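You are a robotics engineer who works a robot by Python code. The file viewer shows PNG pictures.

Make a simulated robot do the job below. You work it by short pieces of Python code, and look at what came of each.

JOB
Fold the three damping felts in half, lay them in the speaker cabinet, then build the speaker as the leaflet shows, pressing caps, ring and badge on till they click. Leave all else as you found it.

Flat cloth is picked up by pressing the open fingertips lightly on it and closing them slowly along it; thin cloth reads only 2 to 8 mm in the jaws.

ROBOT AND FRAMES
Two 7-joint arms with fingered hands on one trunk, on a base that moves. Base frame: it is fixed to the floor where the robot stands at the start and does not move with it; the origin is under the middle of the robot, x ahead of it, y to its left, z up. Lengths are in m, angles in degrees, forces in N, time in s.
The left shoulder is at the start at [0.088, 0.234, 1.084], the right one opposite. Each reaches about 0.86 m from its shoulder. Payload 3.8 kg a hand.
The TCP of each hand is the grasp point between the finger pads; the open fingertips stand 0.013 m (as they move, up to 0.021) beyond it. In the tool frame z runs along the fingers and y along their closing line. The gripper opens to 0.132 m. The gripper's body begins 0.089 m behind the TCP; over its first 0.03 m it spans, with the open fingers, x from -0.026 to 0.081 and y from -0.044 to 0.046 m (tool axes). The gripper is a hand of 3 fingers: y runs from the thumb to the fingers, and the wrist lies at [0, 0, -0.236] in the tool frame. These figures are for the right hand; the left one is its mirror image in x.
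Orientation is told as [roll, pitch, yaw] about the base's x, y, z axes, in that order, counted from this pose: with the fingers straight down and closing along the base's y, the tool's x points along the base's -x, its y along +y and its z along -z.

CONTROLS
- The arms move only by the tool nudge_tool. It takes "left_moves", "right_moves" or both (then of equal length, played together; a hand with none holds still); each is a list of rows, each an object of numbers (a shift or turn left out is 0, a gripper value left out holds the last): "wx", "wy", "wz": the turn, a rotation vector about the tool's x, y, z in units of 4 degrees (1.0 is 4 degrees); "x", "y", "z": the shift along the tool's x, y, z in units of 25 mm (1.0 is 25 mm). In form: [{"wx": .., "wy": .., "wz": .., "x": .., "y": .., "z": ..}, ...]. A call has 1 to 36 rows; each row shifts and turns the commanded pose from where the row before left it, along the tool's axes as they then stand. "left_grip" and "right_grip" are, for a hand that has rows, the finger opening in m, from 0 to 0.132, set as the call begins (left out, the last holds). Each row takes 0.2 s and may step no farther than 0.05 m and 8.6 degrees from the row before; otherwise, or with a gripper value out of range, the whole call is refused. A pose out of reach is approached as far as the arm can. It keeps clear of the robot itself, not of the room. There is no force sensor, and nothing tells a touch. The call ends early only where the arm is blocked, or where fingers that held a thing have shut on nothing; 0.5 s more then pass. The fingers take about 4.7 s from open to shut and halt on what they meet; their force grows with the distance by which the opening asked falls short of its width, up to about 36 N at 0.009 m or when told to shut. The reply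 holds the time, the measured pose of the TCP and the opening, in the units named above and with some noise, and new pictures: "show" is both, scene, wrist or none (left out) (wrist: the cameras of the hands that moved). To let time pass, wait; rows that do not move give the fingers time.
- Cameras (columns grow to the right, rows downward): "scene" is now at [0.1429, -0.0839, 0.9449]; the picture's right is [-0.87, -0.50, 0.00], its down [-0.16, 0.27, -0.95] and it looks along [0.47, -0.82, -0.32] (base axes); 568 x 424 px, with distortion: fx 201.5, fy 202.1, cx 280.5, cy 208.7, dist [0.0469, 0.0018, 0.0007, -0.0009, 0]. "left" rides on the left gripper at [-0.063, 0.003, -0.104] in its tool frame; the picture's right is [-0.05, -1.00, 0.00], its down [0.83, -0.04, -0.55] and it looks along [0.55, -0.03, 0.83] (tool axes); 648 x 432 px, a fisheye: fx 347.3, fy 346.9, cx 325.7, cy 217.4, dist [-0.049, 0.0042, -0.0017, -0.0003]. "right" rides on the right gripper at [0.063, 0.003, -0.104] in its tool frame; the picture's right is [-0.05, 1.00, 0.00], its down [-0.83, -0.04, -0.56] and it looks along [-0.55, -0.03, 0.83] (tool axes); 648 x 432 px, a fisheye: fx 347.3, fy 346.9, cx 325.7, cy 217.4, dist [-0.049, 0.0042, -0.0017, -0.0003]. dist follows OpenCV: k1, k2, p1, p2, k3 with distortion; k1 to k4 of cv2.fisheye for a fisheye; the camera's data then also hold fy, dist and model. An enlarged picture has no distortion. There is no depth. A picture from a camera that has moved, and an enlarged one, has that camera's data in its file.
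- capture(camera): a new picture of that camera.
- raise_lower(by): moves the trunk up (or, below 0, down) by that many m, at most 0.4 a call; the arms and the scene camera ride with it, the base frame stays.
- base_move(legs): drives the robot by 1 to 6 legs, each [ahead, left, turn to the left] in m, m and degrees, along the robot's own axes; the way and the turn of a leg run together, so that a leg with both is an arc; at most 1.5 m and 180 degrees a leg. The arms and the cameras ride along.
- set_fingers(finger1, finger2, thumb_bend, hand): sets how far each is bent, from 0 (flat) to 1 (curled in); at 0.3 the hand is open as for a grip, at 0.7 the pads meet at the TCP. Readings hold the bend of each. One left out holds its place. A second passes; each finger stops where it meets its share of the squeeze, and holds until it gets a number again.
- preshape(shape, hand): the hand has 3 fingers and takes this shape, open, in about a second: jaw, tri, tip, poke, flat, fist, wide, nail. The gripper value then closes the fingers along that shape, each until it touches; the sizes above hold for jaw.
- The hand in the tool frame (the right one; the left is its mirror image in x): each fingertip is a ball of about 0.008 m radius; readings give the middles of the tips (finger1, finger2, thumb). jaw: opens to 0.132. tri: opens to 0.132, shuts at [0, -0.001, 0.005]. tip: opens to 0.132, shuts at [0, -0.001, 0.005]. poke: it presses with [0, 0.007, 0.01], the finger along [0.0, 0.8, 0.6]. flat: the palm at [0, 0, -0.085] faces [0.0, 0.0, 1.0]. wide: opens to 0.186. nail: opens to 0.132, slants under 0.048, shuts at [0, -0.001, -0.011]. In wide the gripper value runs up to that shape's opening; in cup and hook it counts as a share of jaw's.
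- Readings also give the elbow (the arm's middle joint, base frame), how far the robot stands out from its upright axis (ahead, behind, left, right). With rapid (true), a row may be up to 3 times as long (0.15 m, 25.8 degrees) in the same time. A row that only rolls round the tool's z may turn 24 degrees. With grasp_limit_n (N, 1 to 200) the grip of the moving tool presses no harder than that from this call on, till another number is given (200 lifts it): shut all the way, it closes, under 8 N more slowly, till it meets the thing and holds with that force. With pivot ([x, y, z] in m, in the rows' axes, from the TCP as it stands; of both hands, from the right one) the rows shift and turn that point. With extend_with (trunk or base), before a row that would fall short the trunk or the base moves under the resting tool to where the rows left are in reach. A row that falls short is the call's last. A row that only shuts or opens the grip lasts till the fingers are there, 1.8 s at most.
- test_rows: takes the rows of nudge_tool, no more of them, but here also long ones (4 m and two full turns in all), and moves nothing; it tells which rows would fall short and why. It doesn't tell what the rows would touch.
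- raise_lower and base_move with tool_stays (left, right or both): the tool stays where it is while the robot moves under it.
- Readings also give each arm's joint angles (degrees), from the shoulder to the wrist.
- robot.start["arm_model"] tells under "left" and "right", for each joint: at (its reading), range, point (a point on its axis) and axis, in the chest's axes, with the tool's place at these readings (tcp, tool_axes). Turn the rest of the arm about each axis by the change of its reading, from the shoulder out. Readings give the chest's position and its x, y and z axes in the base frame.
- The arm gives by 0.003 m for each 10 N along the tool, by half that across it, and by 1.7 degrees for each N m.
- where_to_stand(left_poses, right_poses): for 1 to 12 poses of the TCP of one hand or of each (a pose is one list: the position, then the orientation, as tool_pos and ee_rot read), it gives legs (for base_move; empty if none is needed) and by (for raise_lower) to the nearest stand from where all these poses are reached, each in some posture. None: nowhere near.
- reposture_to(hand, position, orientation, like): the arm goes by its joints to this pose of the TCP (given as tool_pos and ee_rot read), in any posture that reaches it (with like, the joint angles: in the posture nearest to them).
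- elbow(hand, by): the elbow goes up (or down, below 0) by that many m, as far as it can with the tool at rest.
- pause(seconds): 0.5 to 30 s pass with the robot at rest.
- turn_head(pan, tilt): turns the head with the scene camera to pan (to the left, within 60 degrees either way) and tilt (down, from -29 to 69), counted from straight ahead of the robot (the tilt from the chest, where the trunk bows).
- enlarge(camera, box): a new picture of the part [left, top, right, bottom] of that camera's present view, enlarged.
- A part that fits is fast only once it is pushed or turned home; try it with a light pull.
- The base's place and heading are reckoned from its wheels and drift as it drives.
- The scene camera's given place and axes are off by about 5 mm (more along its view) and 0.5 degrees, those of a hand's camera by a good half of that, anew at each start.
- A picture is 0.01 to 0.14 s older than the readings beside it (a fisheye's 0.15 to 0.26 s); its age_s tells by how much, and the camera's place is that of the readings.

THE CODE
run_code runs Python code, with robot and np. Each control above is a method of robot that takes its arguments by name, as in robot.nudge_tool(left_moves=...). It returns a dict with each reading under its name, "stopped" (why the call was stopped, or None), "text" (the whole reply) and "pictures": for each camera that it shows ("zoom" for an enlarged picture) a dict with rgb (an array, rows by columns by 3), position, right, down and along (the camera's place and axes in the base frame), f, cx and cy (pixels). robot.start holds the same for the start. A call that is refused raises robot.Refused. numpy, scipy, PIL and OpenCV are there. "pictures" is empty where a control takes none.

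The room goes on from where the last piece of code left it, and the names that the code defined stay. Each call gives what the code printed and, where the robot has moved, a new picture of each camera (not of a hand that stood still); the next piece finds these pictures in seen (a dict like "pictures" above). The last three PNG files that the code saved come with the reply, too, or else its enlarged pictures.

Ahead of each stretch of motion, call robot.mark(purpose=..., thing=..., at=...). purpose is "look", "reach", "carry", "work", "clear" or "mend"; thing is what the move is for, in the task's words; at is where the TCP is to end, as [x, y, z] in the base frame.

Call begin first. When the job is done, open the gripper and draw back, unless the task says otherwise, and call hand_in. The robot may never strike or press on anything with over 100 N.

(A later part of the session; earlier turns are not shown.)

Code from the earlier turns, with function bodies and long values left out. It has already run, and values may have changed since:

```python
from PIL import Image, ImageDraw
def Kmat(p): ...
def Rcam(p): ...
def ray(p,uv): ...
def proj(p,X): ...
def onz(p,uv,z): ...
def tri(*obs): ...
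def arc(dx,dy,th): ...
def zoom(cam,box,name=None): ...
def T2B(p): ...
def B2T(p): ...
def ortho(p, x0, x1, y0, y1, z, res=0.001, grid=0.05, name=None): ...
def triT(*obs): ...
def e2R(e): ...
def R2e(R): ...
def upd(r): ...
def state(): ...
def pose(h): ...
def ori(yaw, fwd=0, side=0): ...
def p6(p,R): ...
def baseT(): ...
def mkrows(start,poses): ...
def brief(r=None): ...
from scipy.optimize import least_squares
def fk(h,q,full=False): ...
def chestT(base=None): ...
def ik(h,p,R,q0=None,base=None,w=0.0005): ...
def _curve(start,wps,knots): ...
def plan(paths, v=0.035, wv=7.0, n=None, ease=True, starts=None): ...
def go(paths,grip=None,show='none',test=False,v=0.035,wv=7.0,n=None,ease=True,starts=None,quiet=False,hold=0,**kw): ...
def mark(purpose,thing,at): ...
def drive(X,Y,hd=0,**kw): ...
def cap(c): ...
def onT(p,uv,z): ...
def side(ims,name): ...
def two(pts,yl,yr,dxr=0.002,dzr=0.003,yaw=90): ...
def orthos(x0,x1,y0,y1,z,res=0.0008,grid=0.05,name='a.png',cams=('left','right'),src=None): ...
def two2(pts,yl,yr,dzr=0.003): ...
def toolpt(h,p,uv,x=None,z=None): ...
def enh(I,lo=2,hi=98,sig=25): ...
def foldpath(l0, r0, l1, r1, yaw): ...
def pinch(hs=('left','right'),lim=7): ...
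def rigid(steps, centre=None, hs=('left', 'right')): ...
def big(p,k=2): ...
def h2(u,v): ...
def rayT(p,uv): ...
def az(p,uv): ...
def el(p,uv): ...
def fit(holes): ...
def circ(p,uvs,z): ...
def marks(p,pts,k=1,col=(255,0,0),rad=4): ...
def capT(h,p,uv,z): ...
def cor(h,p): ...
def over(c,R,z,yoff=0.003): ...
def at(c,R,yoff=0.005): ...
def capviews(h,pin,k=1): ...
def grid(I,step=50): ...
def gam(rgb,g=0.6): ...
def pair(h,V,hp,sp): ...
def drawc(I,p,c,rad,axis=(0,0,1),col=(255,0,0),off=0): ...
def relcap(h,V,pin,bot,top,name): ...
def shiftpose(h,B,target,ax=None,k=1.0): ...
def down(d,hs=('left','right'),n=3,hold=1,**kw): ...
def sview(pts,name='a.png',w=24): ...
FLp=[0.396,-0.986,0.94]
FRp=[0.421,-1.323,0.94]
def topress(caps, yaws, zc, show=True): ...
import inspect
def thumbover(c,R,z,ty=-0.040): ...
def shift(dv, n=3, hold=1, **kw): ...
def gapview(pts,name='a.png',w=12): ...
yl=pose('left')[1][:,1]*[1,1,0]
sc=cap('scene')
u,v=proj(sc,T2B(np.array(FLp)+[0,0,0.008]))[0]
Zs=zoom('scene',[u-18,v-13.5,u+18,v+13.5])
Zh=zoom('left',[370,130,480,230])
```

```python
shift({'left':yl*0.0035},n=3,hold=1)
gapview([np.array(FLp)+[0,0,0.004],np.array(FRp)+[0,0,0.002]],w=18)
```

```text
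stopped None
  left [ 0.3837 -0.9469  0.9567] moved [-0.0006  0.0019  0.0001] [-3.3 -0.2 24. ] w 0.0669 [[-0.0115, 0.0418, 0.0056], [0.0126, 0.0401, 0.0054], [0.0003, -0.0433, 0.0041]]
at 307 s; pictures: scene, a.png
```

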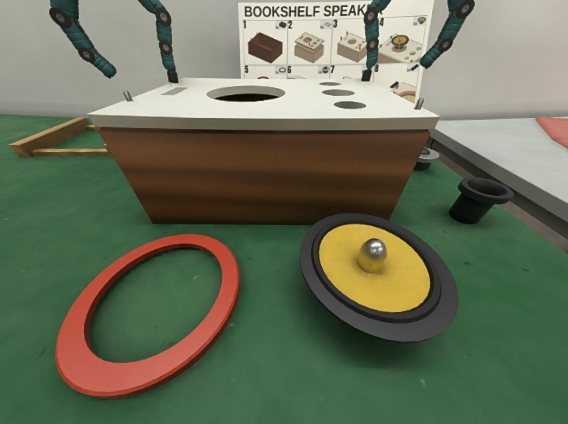

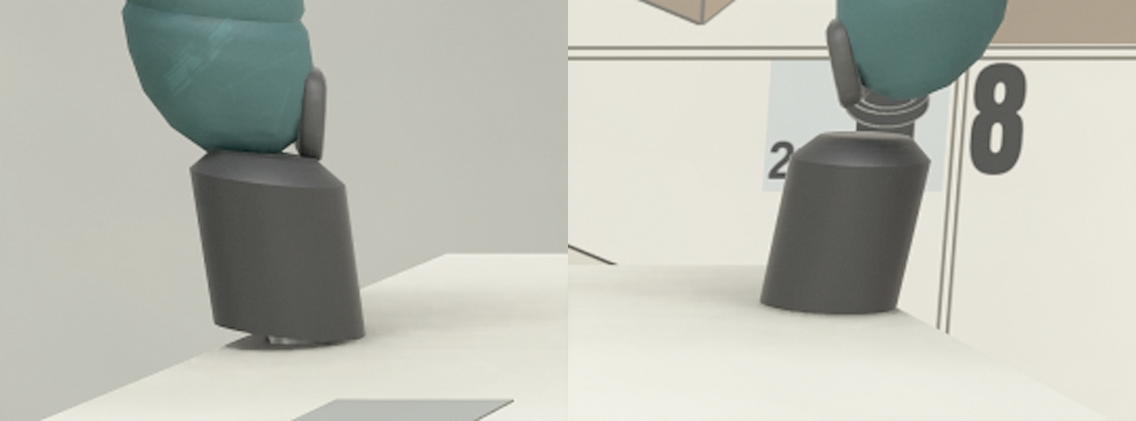

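```python
w=cor('left',Zh)
Rt=ori(24.1);pt=np.array([0.3847,-0.9482,0.961])
ball=pt+Rt@np.array([0,-0.042,0.004])
uvs=[(178,312),(186,280),(210,250),(245,230),(283,225),(320,238),(345,258)]
pts=np.array([onT(w,uv,0.933) for uv in uvs])
s_=least_squares(lambda c:np.linalg.norm(pts[:,:2]-c,axis=1)-0.0074,[0.40,-0.987]);print(s_.x,s_.fun,ball)
I=Image.fromarray(gam(Zh['rgb'],0.6));c=np.r_[s_.x,0.933]
drawc(I,w,c,0.0074);drawc(I,w,c+[0,0,0.0145],0.0074);drawc(I,w,c+[0,0,0.0165],0.005)
o=B2T(w['position']);ax=(ball-o)/np.linalg.norm(ball-o);drawc(I,w,ball,0.008,ax,(0,255,255))
Zh2=zoom('left',[370,130,480,230])
side([I,gam(Zh2['rgb'],0.6)],'a.png')
```

```text
[ 0.3978 -0.9867] [-0.0002 -0.      0.0001  0.0001  0.     -0.0002 -0.    ] [ 0.4018 -0.9865  0.957 ]
at 307 s; pictures: a.png
```

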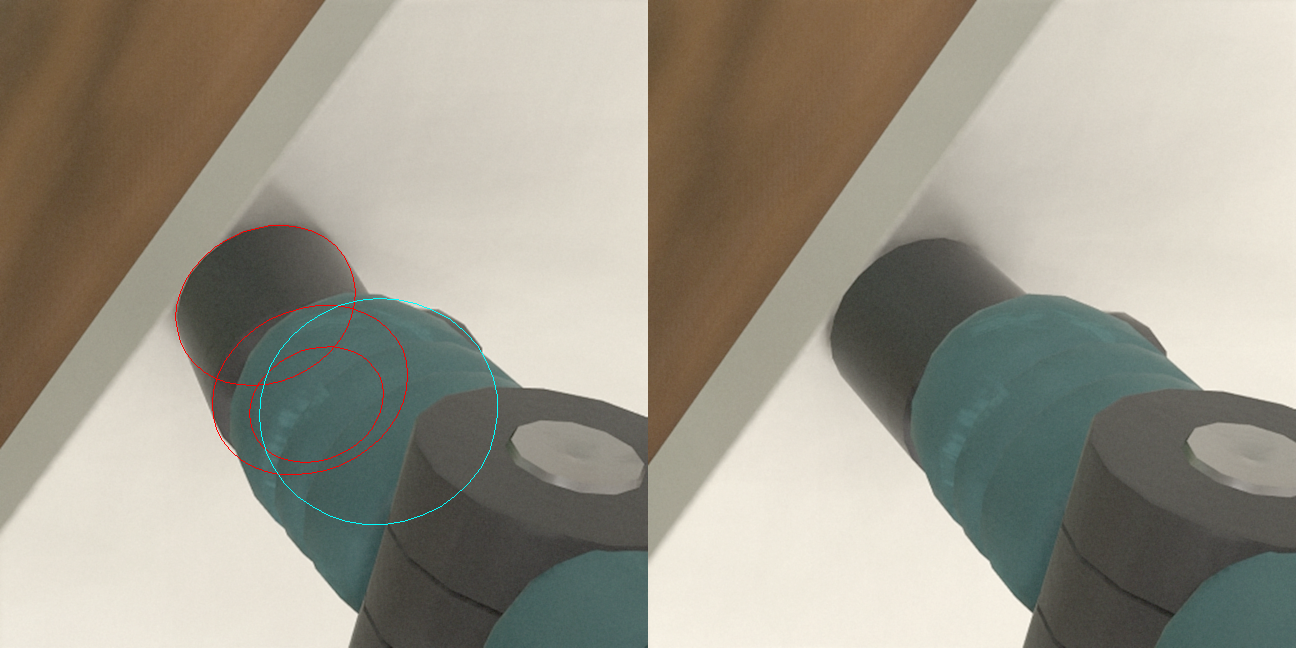

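```python
xl=np.array([np.cos(np.radians(24)),np.sin(np.radians(24)),0])
shift({'left':yl*0.004+xl*0.0015},n=3,hold=1)
gapview([np.array(FLp)+[0,0,0.004],np.array(FRp)+[0,0,0.002]],w=18)
Image.fromarray(gam(zoom('left',[370,130,480,230])['rgb'],0.6)).save('h.png')
```

```text
stopped None
  left [ 0.3833 -0.9451  0.9564] moved [-0.0004  0.0018 -0.0003] [-3.3 -0.2 23.7] w 0.0663 [[-0.0115, 0.0418, 0.0056], [0.0126, 0.0401, 0.0054], [0.0003, -0.0433, 0.0041]]
at 308 s; pictures: scene, a.png, h.png
```

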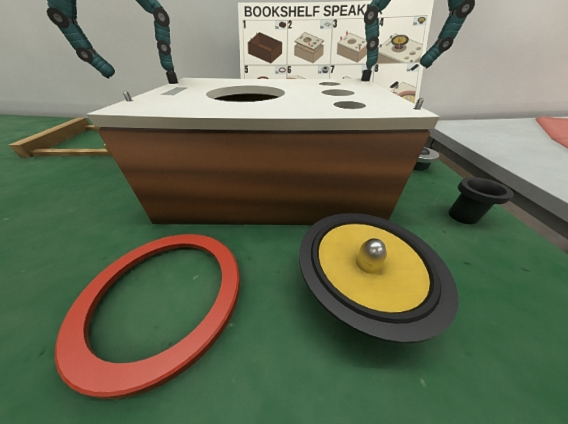

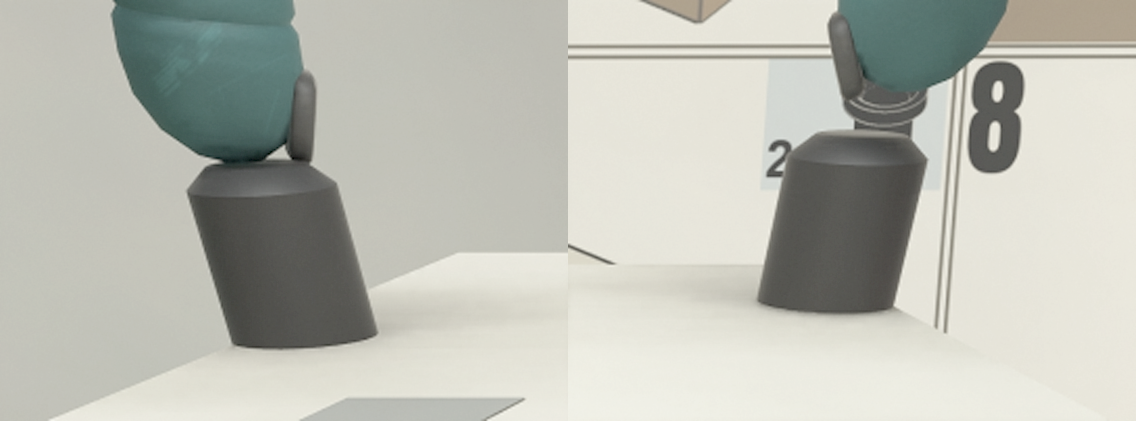

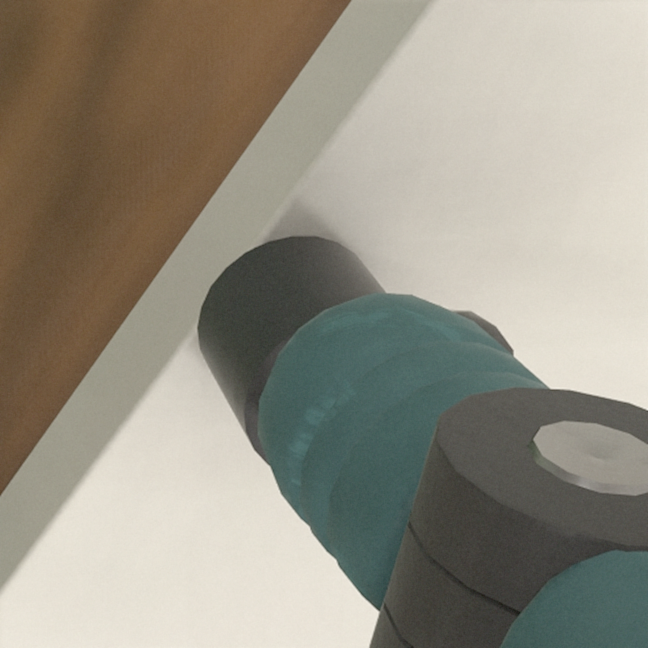

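```python
mark('work','caps',[0.399,-0.990,0.948])
shift({'left':-yl*0.009+[0,0,0.027],'right':[0,0,0.003]},n=3,hold=0)
capL=np.array([0.3990,-0.9868,0]);capR=np.array([0.421,-1.3232,0])
RLq,RRq=ori(24),ori(160)
P={'left':[over(capL,RLq,0.966),over(capL,RLq,0.9485)],'right':[over(capR,RRq,0.970),over(capR,RRq,0.9525)]}
go(P,n=8,hold=1,grip=0.030)
gapview([np.array(FLp)+[0,0,0.004],np.array(FRp)+[0,0,0.002]],w=30)
```

```text
stopped None
  left [ 0.3856 -0.9467  0.9679] moved [ 0.0024 -0.0016  0.0115] [-0.1  0.1 24.1] w 0.0642 [[-0.0115, 0.0418, 0.0056], [0.0126, 0.0401, 0.0054], [-0.0002, -0.0412, 0.0036]]
  right [ 0.4063 -1.3646  0.9729] moved [ 0.0003 -0.0001  0.0043] [ -0.1  -0.1 159.7] w 0.0636 [[0.0125, 0.0408, 0.0048], [-0.0117, 0.0396, 0.0044], [0.0, -0.0413, 0.0042]]
t 312.8 stopped None base [-0.2098 -1.1649] -0.3999999999999986
  left [ 0.3999 -0.9896  0.9488] [-0.1  0.1 24. ] w 0.0303 tips [[-0.0116, 0.023, 0.0043], [0.0116, 0.0233, 0.0046], [0.0004, -0.0243, 0.0042]] q [100.5, 46.9, -70.3, 65.2, -88.7, 92.7, -25.9]
  right [ 0.4219 -1.3198  0.9514] [  0.   -0.3 160.1] w 0.03 tips [[0.0124, 0.0223, 0.005], [-0.0123, 0.0225, 0.0047], [0.0009, -0.0242, 0.0042]] q [102.9, 39.4, -70.4, 53.6, -89.7, 93.5, -34.0]
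at 313 s; pictures: scene, right, left, a.png
```

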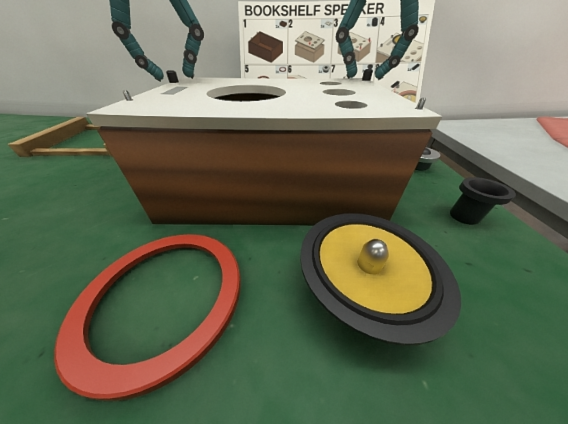

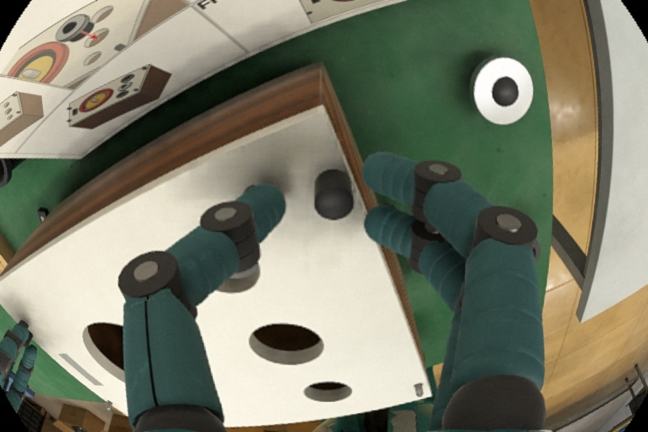

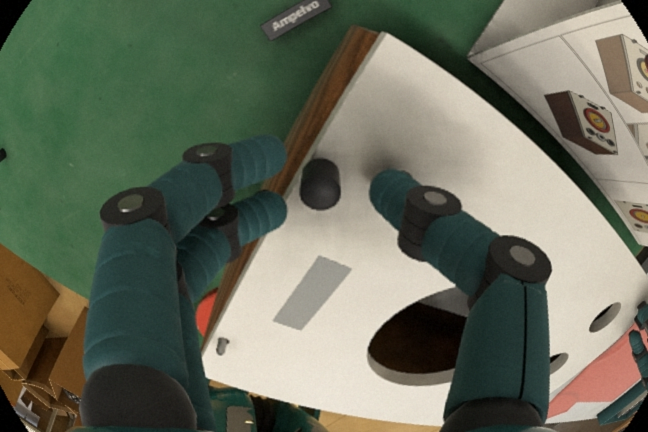

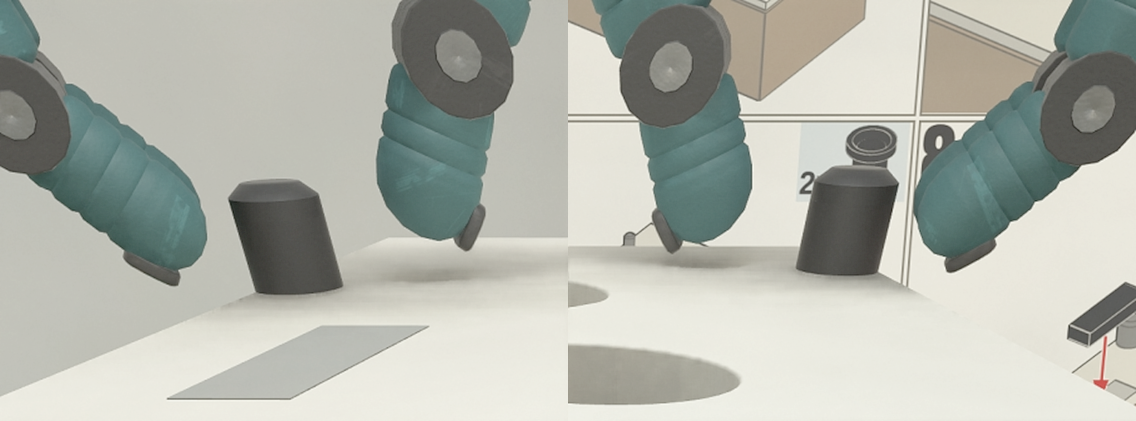

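```python
pinch(lim=2)
gapview([np.array(FLp)+[0,0,0.004],np.array(FRp)+[0,0,0.002]],w=24,name='b.png')
shift({'left':[0,0,0.004],'right':[0,0,0.004]},n=2,hold=0)
gapview([np.array(FLp)+[0,0,0.004],np.array(FRp)+[0,0,0.002]],w=24)
```

```text
t 314.6 stopped None base [-0.2098 -1.1649] -0.3999999999999986
  left [ 0.3999 -0.9893  0.9488] [-0.1  0.2 24. ] w 0.0036 tips [[-0.0121, 0.0086, 0.0049], [0.0125, 0.0127, 0.0062], [-0.0003, -0.0126, 0.0056]] q [100.5, 46.9, -70.3, 65.2, -88.7, 92.7, -25.9]
  right [ 0.422  -1.3193  0.9514] [ -0.1  -0.3 160.1] w 0.0051 tips [[0.0114, 0.0134, 0.0054], [-0.0125, 0.0127, 0.0052], [0.0001, -0.011, 0.0049]] q [102.9, 39.3, -70.4, 53.6, -89.7, 93.4, -34.0]
stopped None
  left [ 0.4    -0.9894  0.9523] moved [ 0.     -0.0001  0.0035] [-0.1  0.1 24. ] w 0.0033 [[-0.0121, 0.0086, 0.0049], [0.0125, 0.0127, 0.0062], [0.0005, -0.0123, 0.0046]]
  right [ 0.4222 -1.3197  0.954 ] moved [ 0.0001 -0.0004  0.0026] [  0.   -0.3 160.1] w 0.0045 [[0.0121, 0.0122, 0.0063], [-0.0125, 0.0127, 0.0052], [0.0001, -0.011, 0.0049]]
at 315 s; pictures: scene, right, left, b.png, a.png
```

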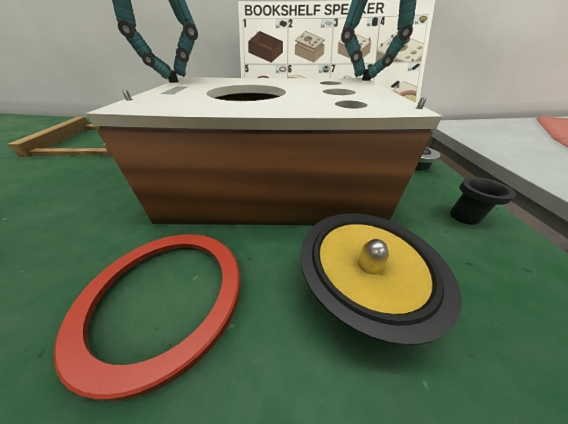

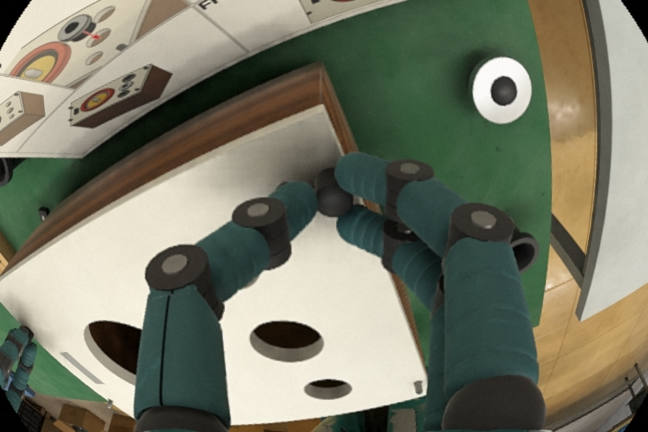

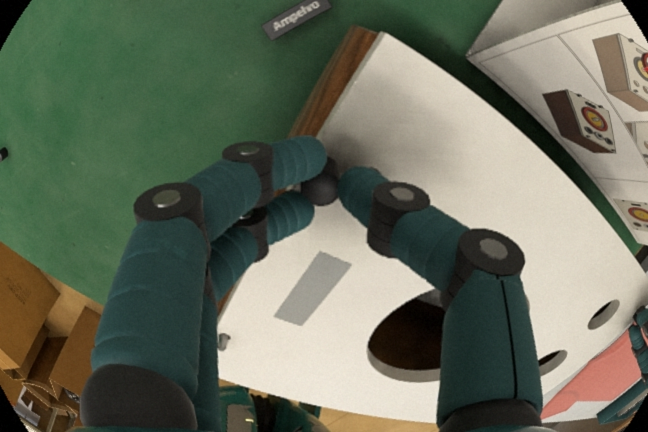

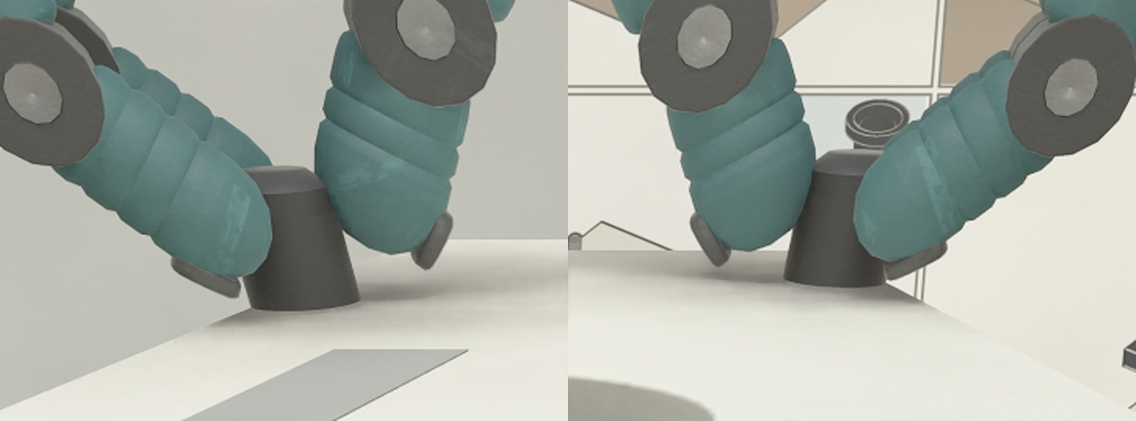

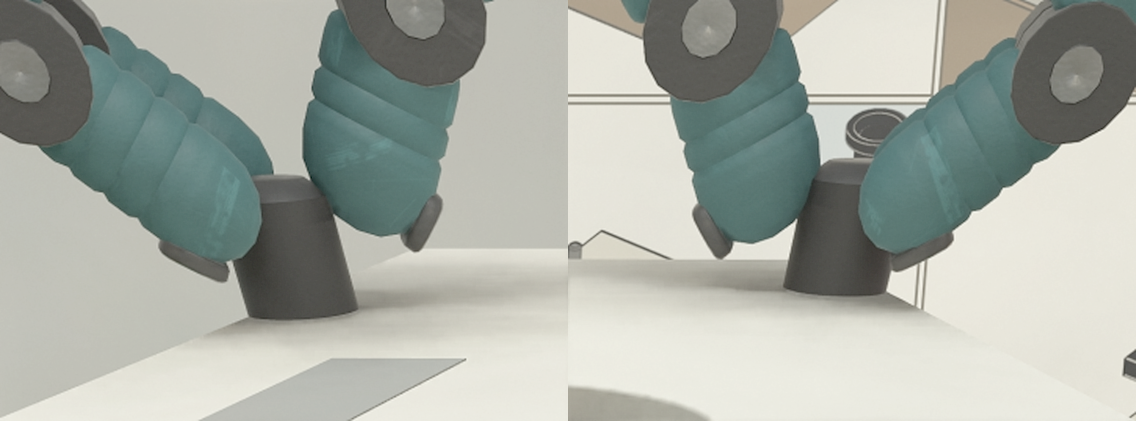

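```python
pl,Rl=pose('left');pr,Rr=pose('right')
l=cap('left')
print('cap1 proj in left',proj(l,T2B([0.189,-0.636,0.787])))
c1=np.array([0.189,-0.636,0]);c3=np.array([0.030,-1.451,0])
for yr_ in (148,130,110,170):
    print(yr_,ik('right',[0.03,-1.451,0.7975],ori(yr_)),ik('right',[0.03,-1.451,0.85],ori(yr_)))
print(ik('left',[0.189,-0.636,0.7945],ori(33)))
P={'left':[(pl+[0,0,0.03],Rl),([0.30,-0.80,0.96],ori(30)),over(c1,ori(33),0.85)],
   'right':[(pr+[0,0,0.03],Rr),([0.22,-1.43,0.96],ori(152)),over(c3,ori(148),0.85)]}
go(P,test=True)
P2={h:P[h]+[over(c,ori(y),0.796)] for h,c,y in(('left',c1,33),('right',c3,148))}
go(P2,test=True)
```

```text
cap1 proj in left [[  2.6192 158.4496]]
148 (array([  12.,   52.,   -7.,  143., -120.,  114.,   -6.]), 0.0926) (array([  20.,   61.,   -5.,  143., -101.,  114.,    2.]), 0.1727)
130 (array([  12.,   52.,   -7.,  143., -120.,  114.,   12.]), 0.0925) (array([  20.,   61.,   -5.,  143., -101.,  114.,   20.]), 0.1727)
110 (array([  12.,   52.,   -7.,  143., -120.,  114.,   32.]), 0.0925) (array([  20.,   61.,   -5.,  143., -101.,  114.,   40.]), 0.1726)
170 (array([  12.,   52.,   -7.,  143., -120.,  114.,  -28.]), 0.0926) (array([  20.,   61.,   -5.,  143., -101.,  114.,  -20.]), 0.1727)
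(array([ 71.,  98., -85.,  94., -80.,  56., -47.]), 0.0)
16 rows: right hand would fall short: row 14, 15, 16 (row 14: joint 4 at its end (1 is at the shoulder); short by 0.03 m and 0.0 degrees; the last pose is in reach with the trunk moved by -0.25 m; with extend_with the robot looks for a place from which the rows are in reach)
left fingertips at the last pose, as now bent (base frame): [[0.37, -1.084, 0.846], [0.346, -1.086, 0.845], [0.364, -1.107, 0.847]]
right fingertips at the last pose, as now bent (base frame): [[-0.058, -1.826, 0.846], [-0.073, -1.807, 0.847], [-0.048, -1.802, 0.847]]
17 rows: right hand would fall short: row 12, 13, 14 (row 12: joint 4 at its end (1 is at the shoulder); short by 0.008 m and 0.0 degrees; another posture of the arm reaches the last pose; with extend_with the robot looks for a place from which the rows are in reach)
left fingertips at the last pose, as now bent (base frame): [[0.37, -1.084, 0.792], [0.346, -1.087, 0.791], [0.364, -1.107, 0.793]]
right fingertips at the last pose, as now bent (base frame): [[-0.058, -1.826, 0.792], [-0.073, -1.808, 0.793], [-0.048, -1.802, 0.793]]
at 315 s; pictures: scene
```

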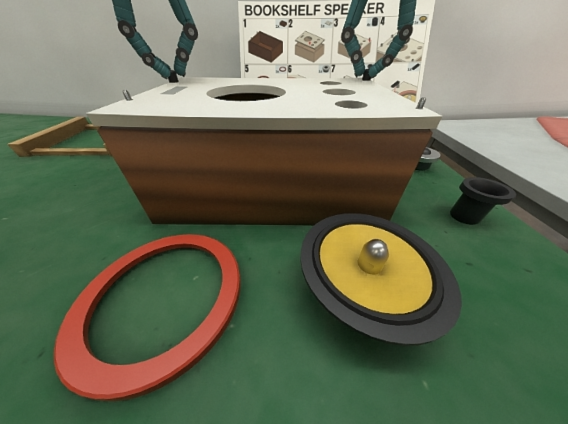

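```python
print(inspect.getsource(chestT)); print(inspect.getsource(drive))
for bx in (-0.26,-0.28,-0.30):
    b=(bx,-1.165,0)
    print('base',bx)
    for nm,h,p,y in [('cap3','right',[0.03,-1.451,0.7975],148),('cap3h','right',[0.03,-1.451,0.85],148),('cap1','left',[0.189,-0.636,0.7945],33),
                     ('NR','right',[0.232,-1.318,0.96],148),('NL','left',[0.273,-0.985,0.96],33),
                     ('woof','right',[0.11,-1.27,0.84],150),('woofup','right',[0.11,-1.27,1.02],150),('wh','right',[0.33,-1.12,0.96],150),
                     ('ring','left',[0.095,-1.05,0.795],30),('ringup','left',[0.095,-1.05,1.0],30),('wh','left',[0.33,-1.12,0.95],30),('tw','right',[0.383,-1.458,0.81],170),('badge','left',[0.43,-0.93,0.79],0)]:
        try: print('  ',nm,h,*ik(h,p,ori(y),base=b))
        except Exception as e: print(e);break
```

```text
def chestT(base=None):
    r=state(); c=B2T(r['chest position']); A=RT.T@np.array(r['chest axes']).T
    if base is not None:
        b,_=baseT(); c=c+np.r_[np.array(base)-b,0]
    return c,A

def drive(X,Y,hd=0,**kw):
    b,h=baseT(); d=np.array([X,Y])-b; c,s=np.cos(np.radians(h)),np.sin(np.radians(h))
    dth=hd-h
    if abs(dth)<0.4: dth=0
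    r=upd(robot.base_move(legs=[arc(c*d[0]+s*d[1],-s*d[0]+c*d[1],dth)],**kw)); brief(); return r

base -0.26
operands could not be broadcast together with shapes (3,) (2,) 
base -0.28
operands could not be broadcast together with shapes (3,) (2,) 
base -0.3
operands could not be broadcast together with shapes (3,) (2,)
at 315 s; pictures: none, as the robot has not moved
```

```python
for bx in (-0.26,-0.28,-0.30):
    b=(bx,-1.165)
    print('base',bx)
    for nm,h,p,y in [('cap3','right',[0.03,-1.451,0.7975],148),('cap3h','right',[0.03,-1.451,0.85],148),('cap1','left',[0.189,-0.636,0.7945],33),
                     ('NR','right',[0.232,-1.318,0.96],148),('NL','left',[0.273,-0.985,0.96],33),
                     ('woof','right',[0.11,-1.27,0.84],150),('woofup','right',[0.11,-1.27,1.02],150),('wh','right',[0.33,-1.12,0.96],150),
                     ('ring','left',[0.095,-1.05,0.795],30),('ringup','left',[0.095,-1.05,1.0],30),('wh','left',[0.33,-1.12,0.95],30),('tw','right',[0.383,-1.458,0.81],170),('badge','left',[0.43,-0.93,0.79],0)]:
        print('  ',nm,h,*ik(h,p,ori(y),base=b))
```

```text
base -0.26
   cap3 right [  69.   89.  -80.  141. -112.   67.   15.] 0.0
   cap3h right [  35.   80.  -26.  143. -103.   92.    8.] 0.0002
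   cap1 left [ 69.  90. -78.  83. -80.  62. -50.] 0.0
   NR right [ 98.  58. -68. 100. -86.  93.   6.] 0.0
   NL left [ 98.  59. -69.  91. -86.  93.  -3.] 0.0
   woof right [  83.   52.  -71.  123. -103.   88.   28.] 0.0
   woofup right [108.  60. -67. 122. -74.  93.  28.] 0.0
   wh right [111.  15. -71.  41. -90.  94. -11.] 0.0
   ring left [  77.   53.  -73.  124. -110.   85.   28.] 0.0
   ringup left [105.  63. -67. 128. -76.  92.  29.] 0.0
   wh left [105.  32. -71.  62. -89.  93.  -8.] 0.0
   tw right [ 88.  44. -72.  44. -92.  80. -62.] 0.0
   badge left [ 94.  24. -86.  11. -79.  73. -84.] 0.0827
base -0.28
   cap3 right [  70.   87.  -79.  137. -109.   68.   13.] 0.0
   cap3h right [  79.   92.  -78.  141. -100.   70.   11.] 0.0
   cap1 left [ 69.  87. -76.  78. -80.  65. -51.] 0.0
   NR right [ 99.  56. -68.  95. -86.  93.   3.] 0.0
   NL left [ 99.  56. -69.  85. -87.  93.  -6.] 0.0
   woof right [  84.   52.  -71.  119. -102.   87.   25.] 0.0
   woofup right [108.  59. -67. 118. -75.  94.  24.] 0.0
   wh right [114.   7. -71.  23. -90.  93. -21.] 0.0
   ring left [  78.   53.  -74.  120. -109.   84.   25.] 0.0
   ringup left [105.  62. -67. 124. -77.  93.  26.] 0.0
   wh left [106.  29. -72.  53. -90.  93. -14.] 0.0
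   tw right [ 91.  37. -72.  28. -92.  80. -70.] 0.0
   badge left [ 94.  24. -87.  11. -78.  68. -84.] 0.1624
base -0.3
   cap3 right [  71.   86.  -78.  133. -107.   68.   10.] 0.0
   cap3h right [ 79.  90. -77. 137. -98.  71.   9.] 0.0
   cap1 left [ 70.  83. -74.  72. -81.  67. -53.] 0.0
   NR right [ 99.  54. -68.  90. -87.  93.  -1.] 0.0
   NL left [100.  53. -69.  79. -87.  93. -10.] 0.0
   woof right [  85.   51.  -71.  115. -101.   87.   22.] 0.0
   woofup right [107.  58. -67. 114. -76.  95.  21.] 0.0
   wh right [116.   3. -84.  11. -77.  89. -28.] 0.0563
   ring left [  79.   52.  -74.  116. -107.   83.   22.] 0.0
   ringup left [104.  61. -67. 120. -78.  93.  23.] 0.0
   wh left [108.  24. -72.  42. -90.  93. -20.] 0.0
   tw right [ 94.  29. -84.  11. -79.  76. -79.] 0.0505
   badge left [ 94.  24. -88.  11. -78.  64. -84.] 0.2439
at 315 s; pictures: none, as the robot has not moved
```

```python
pl,Rl=pose('left');pr,Rr=pose('right')
mark('clear','caps',pl+[0,0,0.035])
go({'left':[(pl+[0,0,0.012],Rl),(pl+[0,0,0.035],Rl)],'right':[(pr+[0,0,0.012],Rr),(pr+[0,0,0.035],Rr)]},n=4,grip=0.034,grasp_limit_n=200,quiet=True)
mark('reach','caps',[0.189,-0.636,0.85])
drive(-0.277,-1.165)
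pl,Rl=pose('left');pr,Rr=pose('right')
P={'left':[([0.27,-0.82,0.96],ori(30)),over(c1,ori(33),0.85)],
   'right':[([0.19,-1.42,0.96],ori(152)),over(c3,ori(148),0.85)]}
t=go(P,test=True)
if 'every row' in t['text']: go(P)
```

```text
t 318.4 stopped None base [-0.2784 -1.1719] 0.0
  left [ 0.334  -0.991   0.9868] [-0.   0.2 24.1] w 0.0342 tips [[-0.0117, 0.0256, 0.0047], [0.0112, 0.0251, 0.0049], [0.0, -0.0256, 0.0041]] q [103.9, 47.4, -69.4, 64.0, -87.2, 96.4, -26.4]
  right [ 0.3557 -1.3211  0.989 ] [  0.   -0.4 160.2] w 0.0339 tips [[0.0121, 0.0249, 0.0054], [-0.0119, 0.0251, 0.0048], [0.0002, -0.0258, 0.0035]] q [106.3, 39.7, -69.6, 52.1, -88.6, 97.0, -34.7]
14 rows: every row is in reach
left fingertips at the last pose, as now bent (base frame): [[0.365, -1.068, 0.846], [0.341, -1.074, 0.846], [0.365, -1.121, 0.847]]
right fingertips at the last pose, as now bent (base frame): [[-0.069, -1.834, 0.846], [-0.084, -1.815, 0.846], [-0.036, -1.792, 0.847]]
t 322.2 stopped None base [-0.2786 -1.1719] 0.0
  left [ 0.1901 -0.6385  0.8506] [-0.2  0.1 32.9] w 0.0342 tips [[-0.0117, 0.0256, 0.0047], [0.0112, 0.0251, 0.0049], [0.0, -0.0256, 0.0041]] q [70.4, 91.3, -69.6, 81.7, -80.1, 72.0, -50.2]
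  right [ 0.0315 -1.4478  0.8512] [  0.1   0.1 148.1] w 0.0339 tips [[0.0121, 0.0249, 0.0054], [-0.0119, 0.0251, 0.0048], [0.0002, -0.0258, 0.0035]] q [72.8, 91.3, -70.6, 141.3, -100.0, 73.4, 11.8]
at 322 s; pictures: scene, right, left
```

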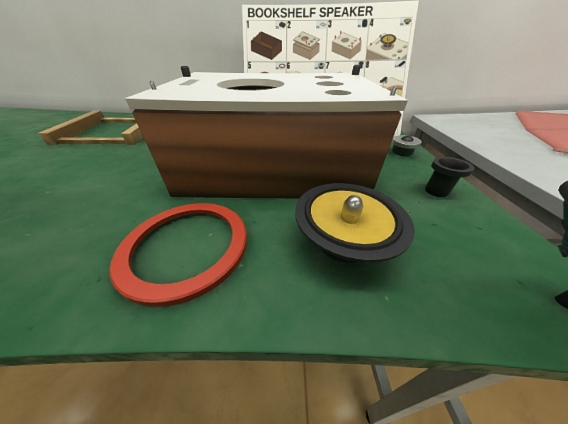

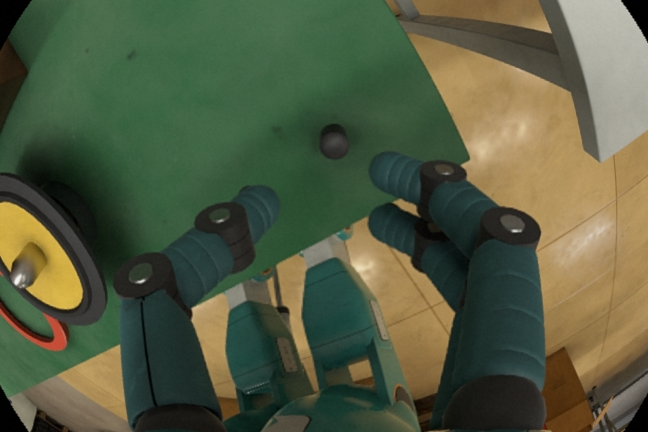

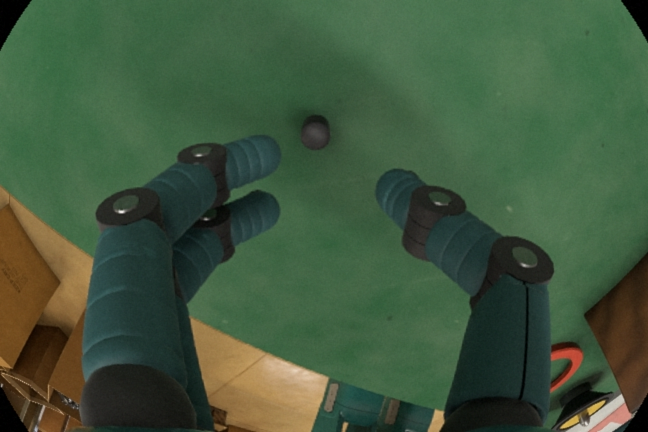

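```python
ZL=zoom('left',[280,97,352,169]);ZR=zoom('right',[298,105,370,177])
side([gam(ZL['rgb'],0.6),gam(ZR['rgb'],0.6)],'a.png')
print(ZL['rgb'].shape)
```

```text
(648, 648, 3)
at 322 s; pictures: a.png
```

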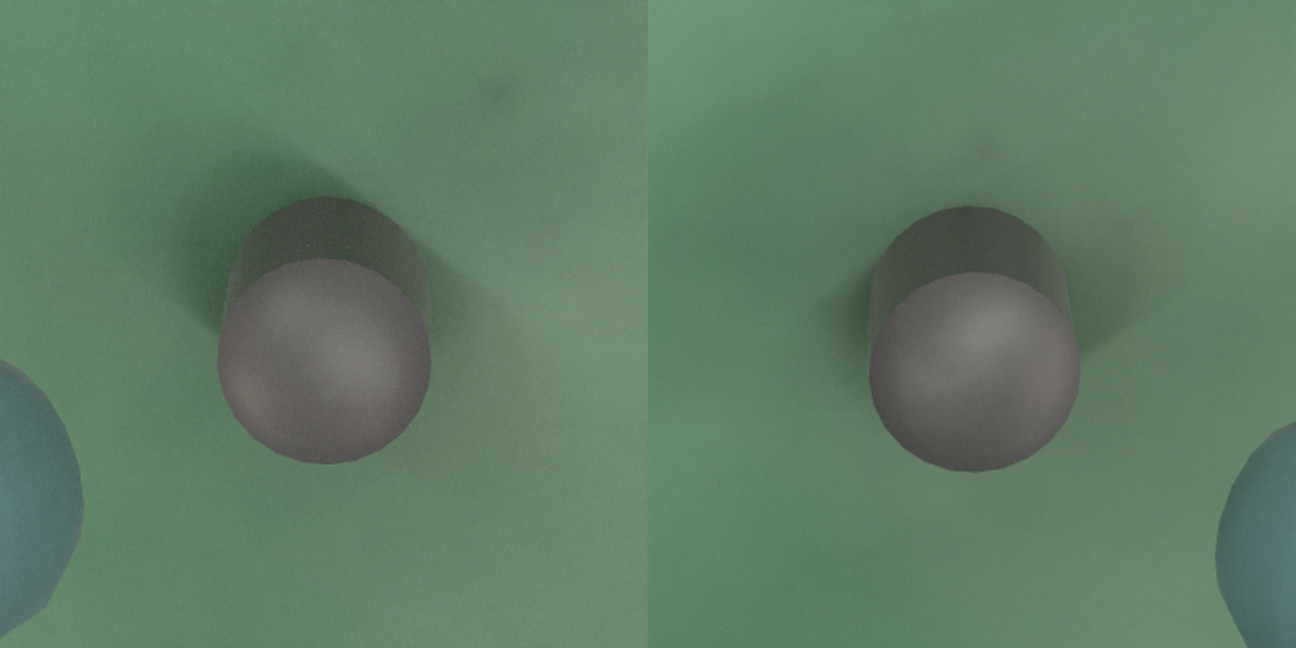

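```python
uL=[(218,360),(325,258),(431,360),(325,464),(250,287),(400,434)]
uR=[(869-648,372),(975-648,272),(1080-648,372),(975-648,472),(900-648,301),(1049-648,443)]
for z in (0.7925,0.7935,0.7945): print(z,circ(cor('left',ZL),uL,z))
for z in (0.794,0.7955,0.797): print(z,circ(cor('right',ZR),uR,z))
```

```text
0.7925 (array([ 0.1867, -0.6341]), np.float64(0.0149), 0.0)
0.7935 (array([ 0.187, -0.634]), np.float64(0.0148), 0.0)
0.7945 (array([ 0.1874, -0.6338]), np.float64(0.0147), 0.0)
0.794 (array([ 0.0295, -1.4528]), np.float64(0.0147), 0.0)
0.7955 (array([ 0.03  , -1.4531]), np.float64(0.0146), 0.0)
0.797 (array([ 0.0306, -1.4534]), np.float64(0.0145), 0.0)
at 322 s; pictures: none, as the robot has not moved
```

```python
c1=np.array([0.187,-0.634,0]);c3=np.array([0.030,-1.453,0])
mark('reach','caps',over(c1,ori(33),0.7945)[0])
go({'left':[over(c1,ori(33),0.7945)],'right':[over(c3,ori(148),0.796)]},n=5,hold=1,quiet=True)
pinch(lim=12)
side([gam(zoom(h,[265,125,385,245])['rgb'],0.7) for h in ('left','right')],'a.png')
```

```text
t 325.6 stopped None base [-0.2786 -1.1719] 0.0
  left [ 0.1885 -0.6368  0.7944] [ 0.2 -0.1 32.9] w 0.0045 tips [[-0.012, 0.0112, 0.0049], [0.0121, 0.0129, 0.0057], [-0.0004, -0.0085, 0.0038]] q [65.9, 87.1, -71.0, 79.0, -82.3, 65.9, -50.3]
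  right [ 0.0316 -1.4512  0.7966] [ -0.1  -0.1 148.1] w 0.0036 tips [[0.0121, 0.011, 0.0063], [-0.012, 0.0057, 0.0042], [-0.0004, -0.0103, 0.0028]] q [66.0, 86.9, -73.9, 137.4, -109.6, 69.3, 12.4]
at 326 s; pictures: scene, right, left, a.png
```

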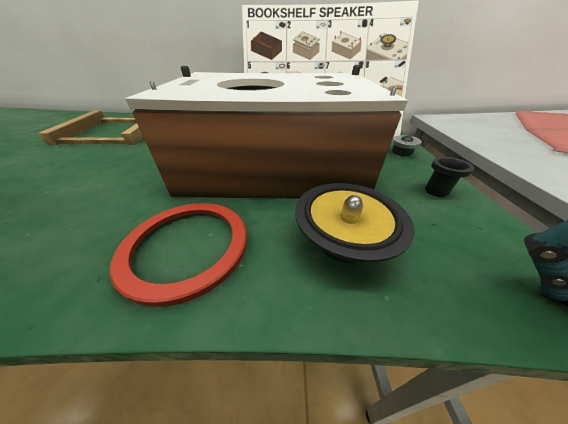

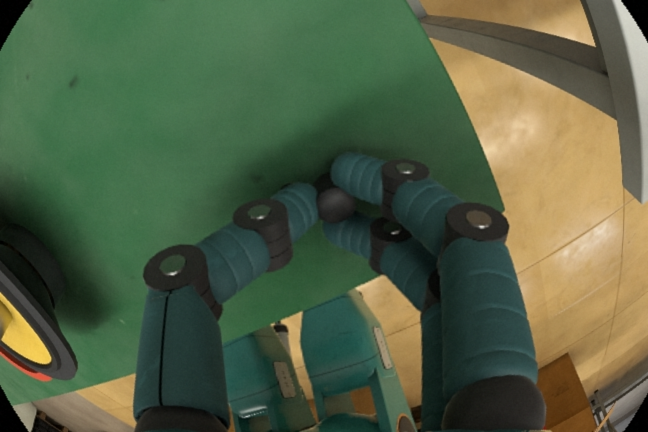

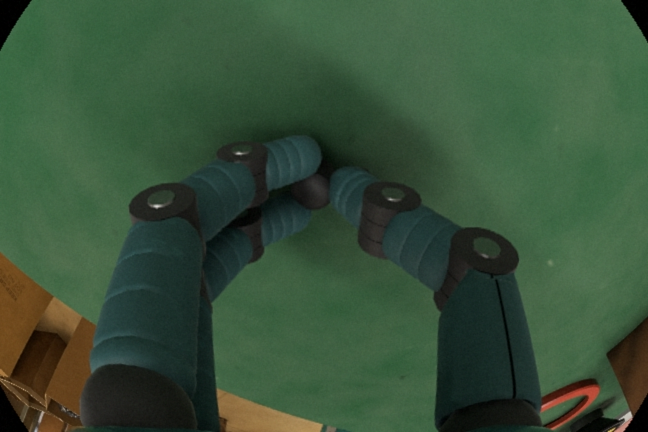

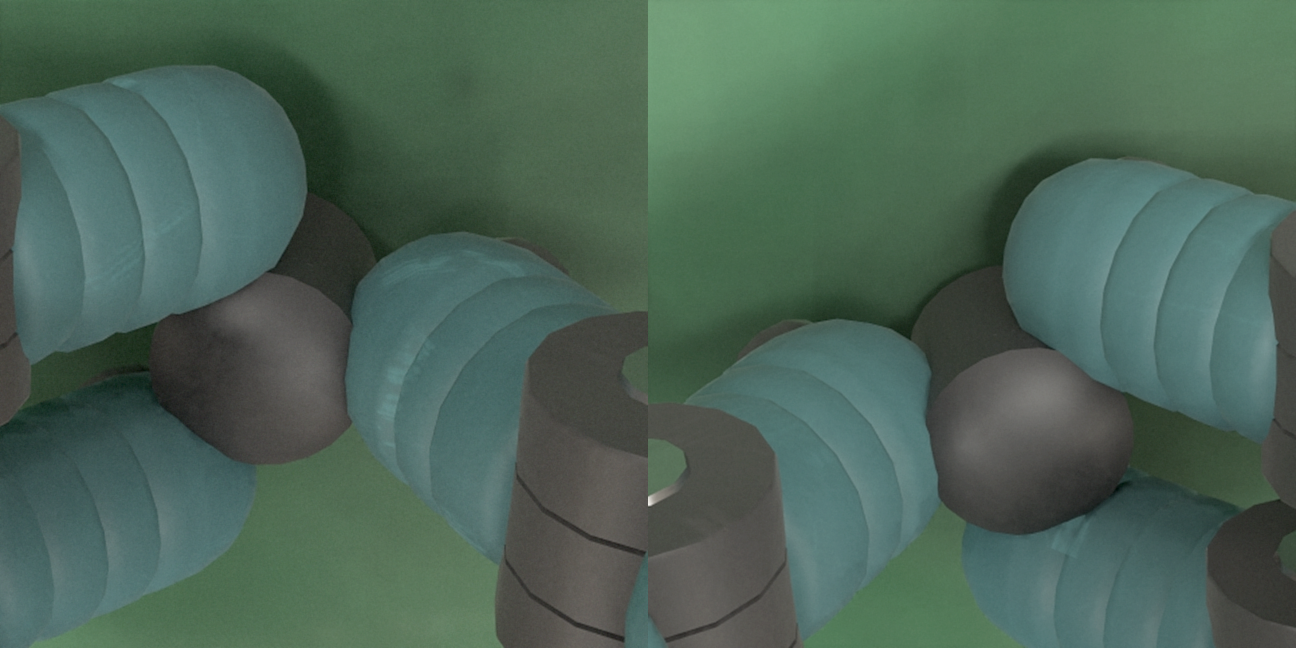

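```python
NLh=np.array([0.272,-0.984,0.9315]);NRh=np.array([0.233,-1.319,0.9345])
YL,YR=ori(28),ori(155)
HL=at(NLh+[0,0,0.031],YL,-0.002);HR=at(NRh+[0,0,0.031],YR,-0.002)
pl,Rl=pose('left');pr,Rr=pose('right')
P={'left':[(pl+[0,0,0.03],Rl),([0.22,-0.80,0.93],ori(30)),([0.255,-0.93,0.975],YL),HL],
   'right':[(pr+[0.005,0,0.03],Rr),([0.11,-1.42,0.92],ori(152)),([0.20,-1.355,0.978],YR),HR]}
t=go(P,test=True,v=0.03)
if 'every row' in t['text']:
    mark('carry','caps',HL[0]); go(P,v=0.03,hold=1)
    VL=capviews('left',[0.268,-0.9817,0.9315]);VR=capviews('right',[0.2336,-1.322,0.9315])
    side([gam(VL[1]['rgb']),gam(VL[0]['rgb'])],'l.png');side([gam(VR[1]['rgb']),gam(VR[0]['rgb'])],'r.png')
```

```text
16 rows: every row is in reach
left fingertips at the last pose, as now bent (base frame): [[0.334, -1.434, 0.958], [0.31, -1.436, 0.958], [0.326, -1.456, 0.959]]
right fingertips at the last pose, as now bent (base frame): [[0.176, -1.771, 0.959], [0.162, -1.75, 0.961], [0.182, -1.747, 0.962]]
t 329.3 stopped None base [-0.2786 -1.1719] 0.0
  left [ 0.2721 -0.9821  0.9627] [-0.3  0.  28.3] w 0.0045 tips [[-0.012, 0.0112, 0.0049], [0.0121, 0.0129, 0.0057], [-0.0004, -0.0085, 0.0038]] q [97.4, 56.9, -66.7, 86.2, -87.4, 94.2, -10.8]
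  right [ 0.2326 -1.321   0.9651] [  0.3   0.  154.6] w 0.0021 tips [[0.0117, 0.0096, 0.0046], [-0.012, 0.0057, 0.0042], [0.0005, -0.0087, 0.0039]] q [97.8, 56.2, -66.3, 95.5, -86.6, 94.9, -3.7]
at 329 s; pictures: scene, right, left, l.png, r.png
```

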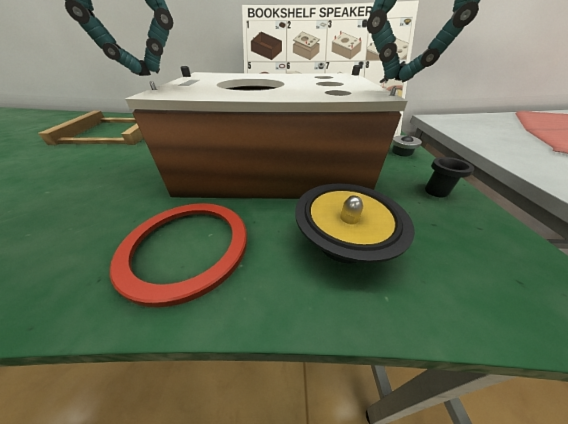

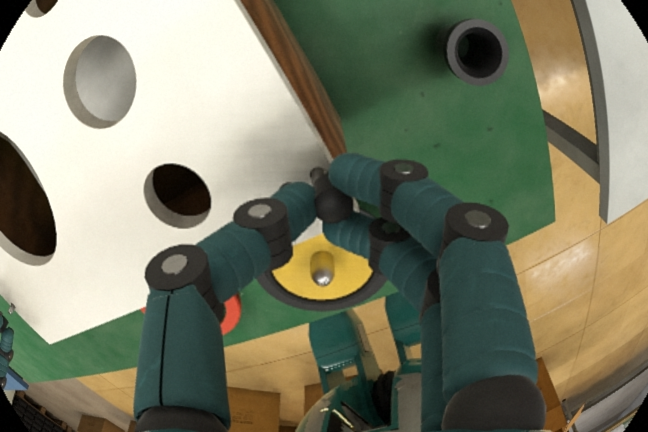

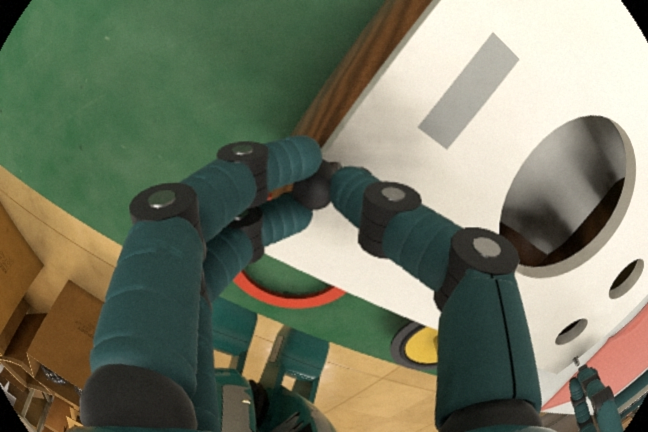

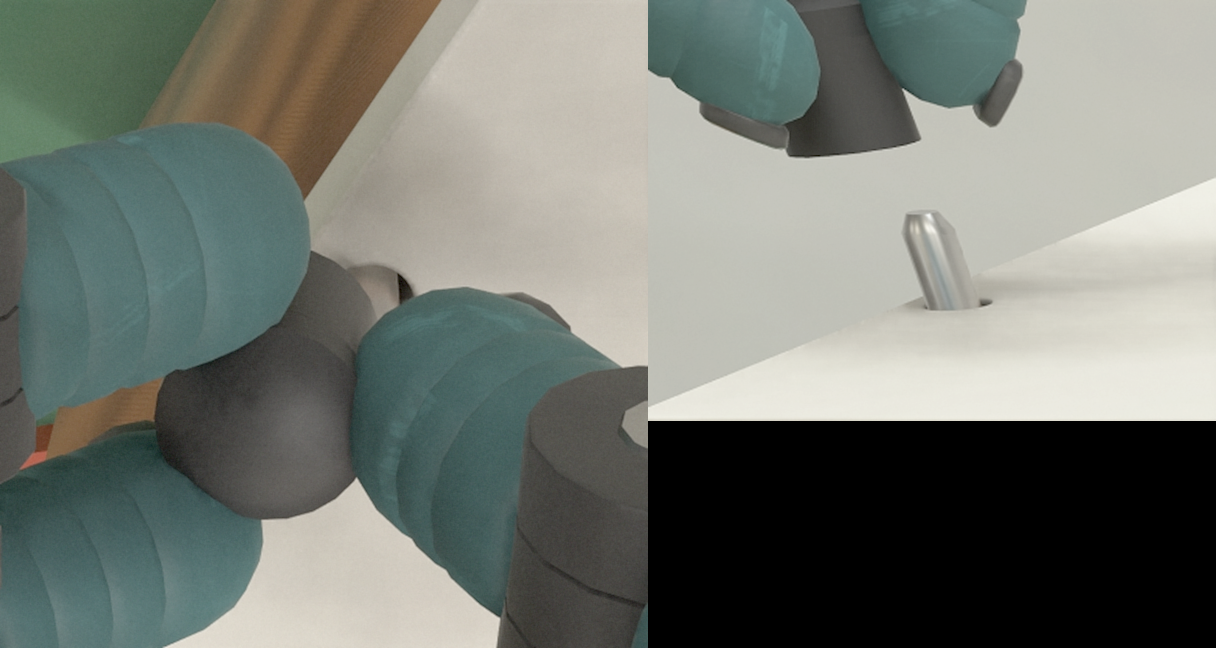

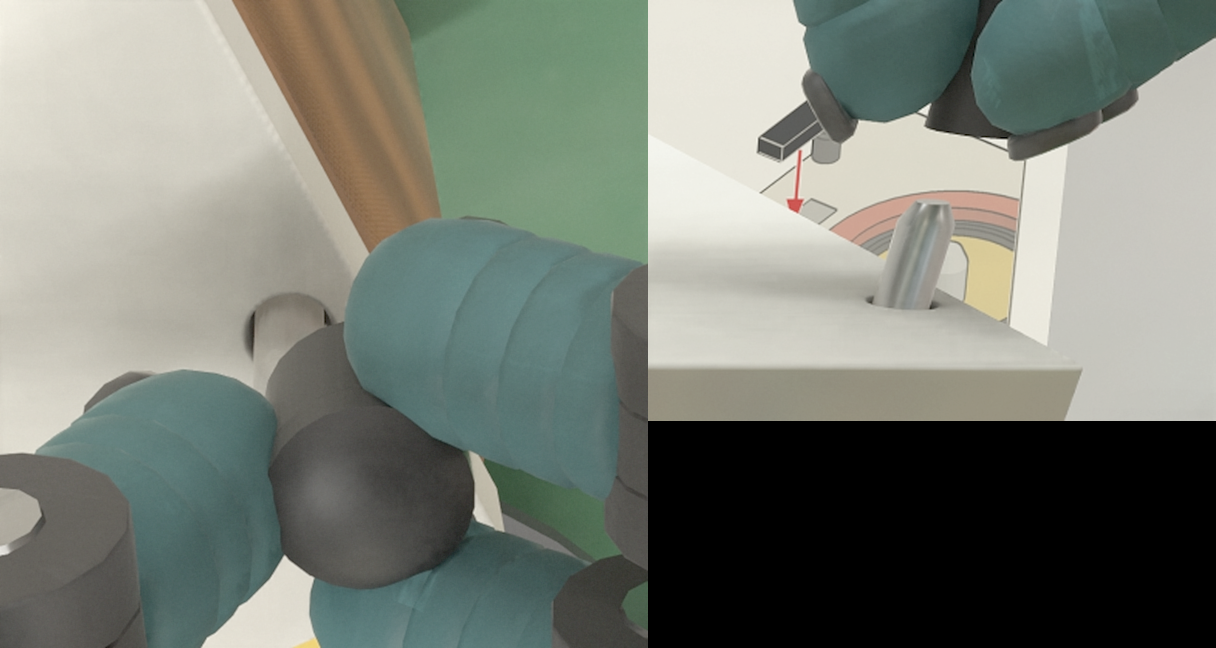

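```python
RL2=relcap('left',VL,((365,296),(304,304)),((287,330),(206,146)),((259,428),(150,12)),'l.png')
RR2=relcap('right',VR,((290,324),(255,302)),((357,400),(350,133)),((372,497),(395,-5)),'r.png')
```

```text
left pin [ 0.2696 -0.9865  0.9321] bot [ 0.2714 -0.9792  0.949 ] [0.0008, 0.0008] top [ 0.2703 -0.9783  0.9628] [0.0012, 0.0012] len 0.0139 axis [-0.075   0.0652  0.9951] need [-0.0017 -0.0073 -0.0169]
right pin [ 0.2324 -1.3179  0.9324] bot [ 0.2319 -1.323   0.9493] [0.0005, 0.0005] top [ 0.2312 -1.3232  0.9623] [0.0009, 0.0009] len 0.0130 axis [-0.0524 -0.0107  0.9986] need [ 0.0004  0.0051 -0.017 ]
at 329 s; pictures: l.png, r.png
```

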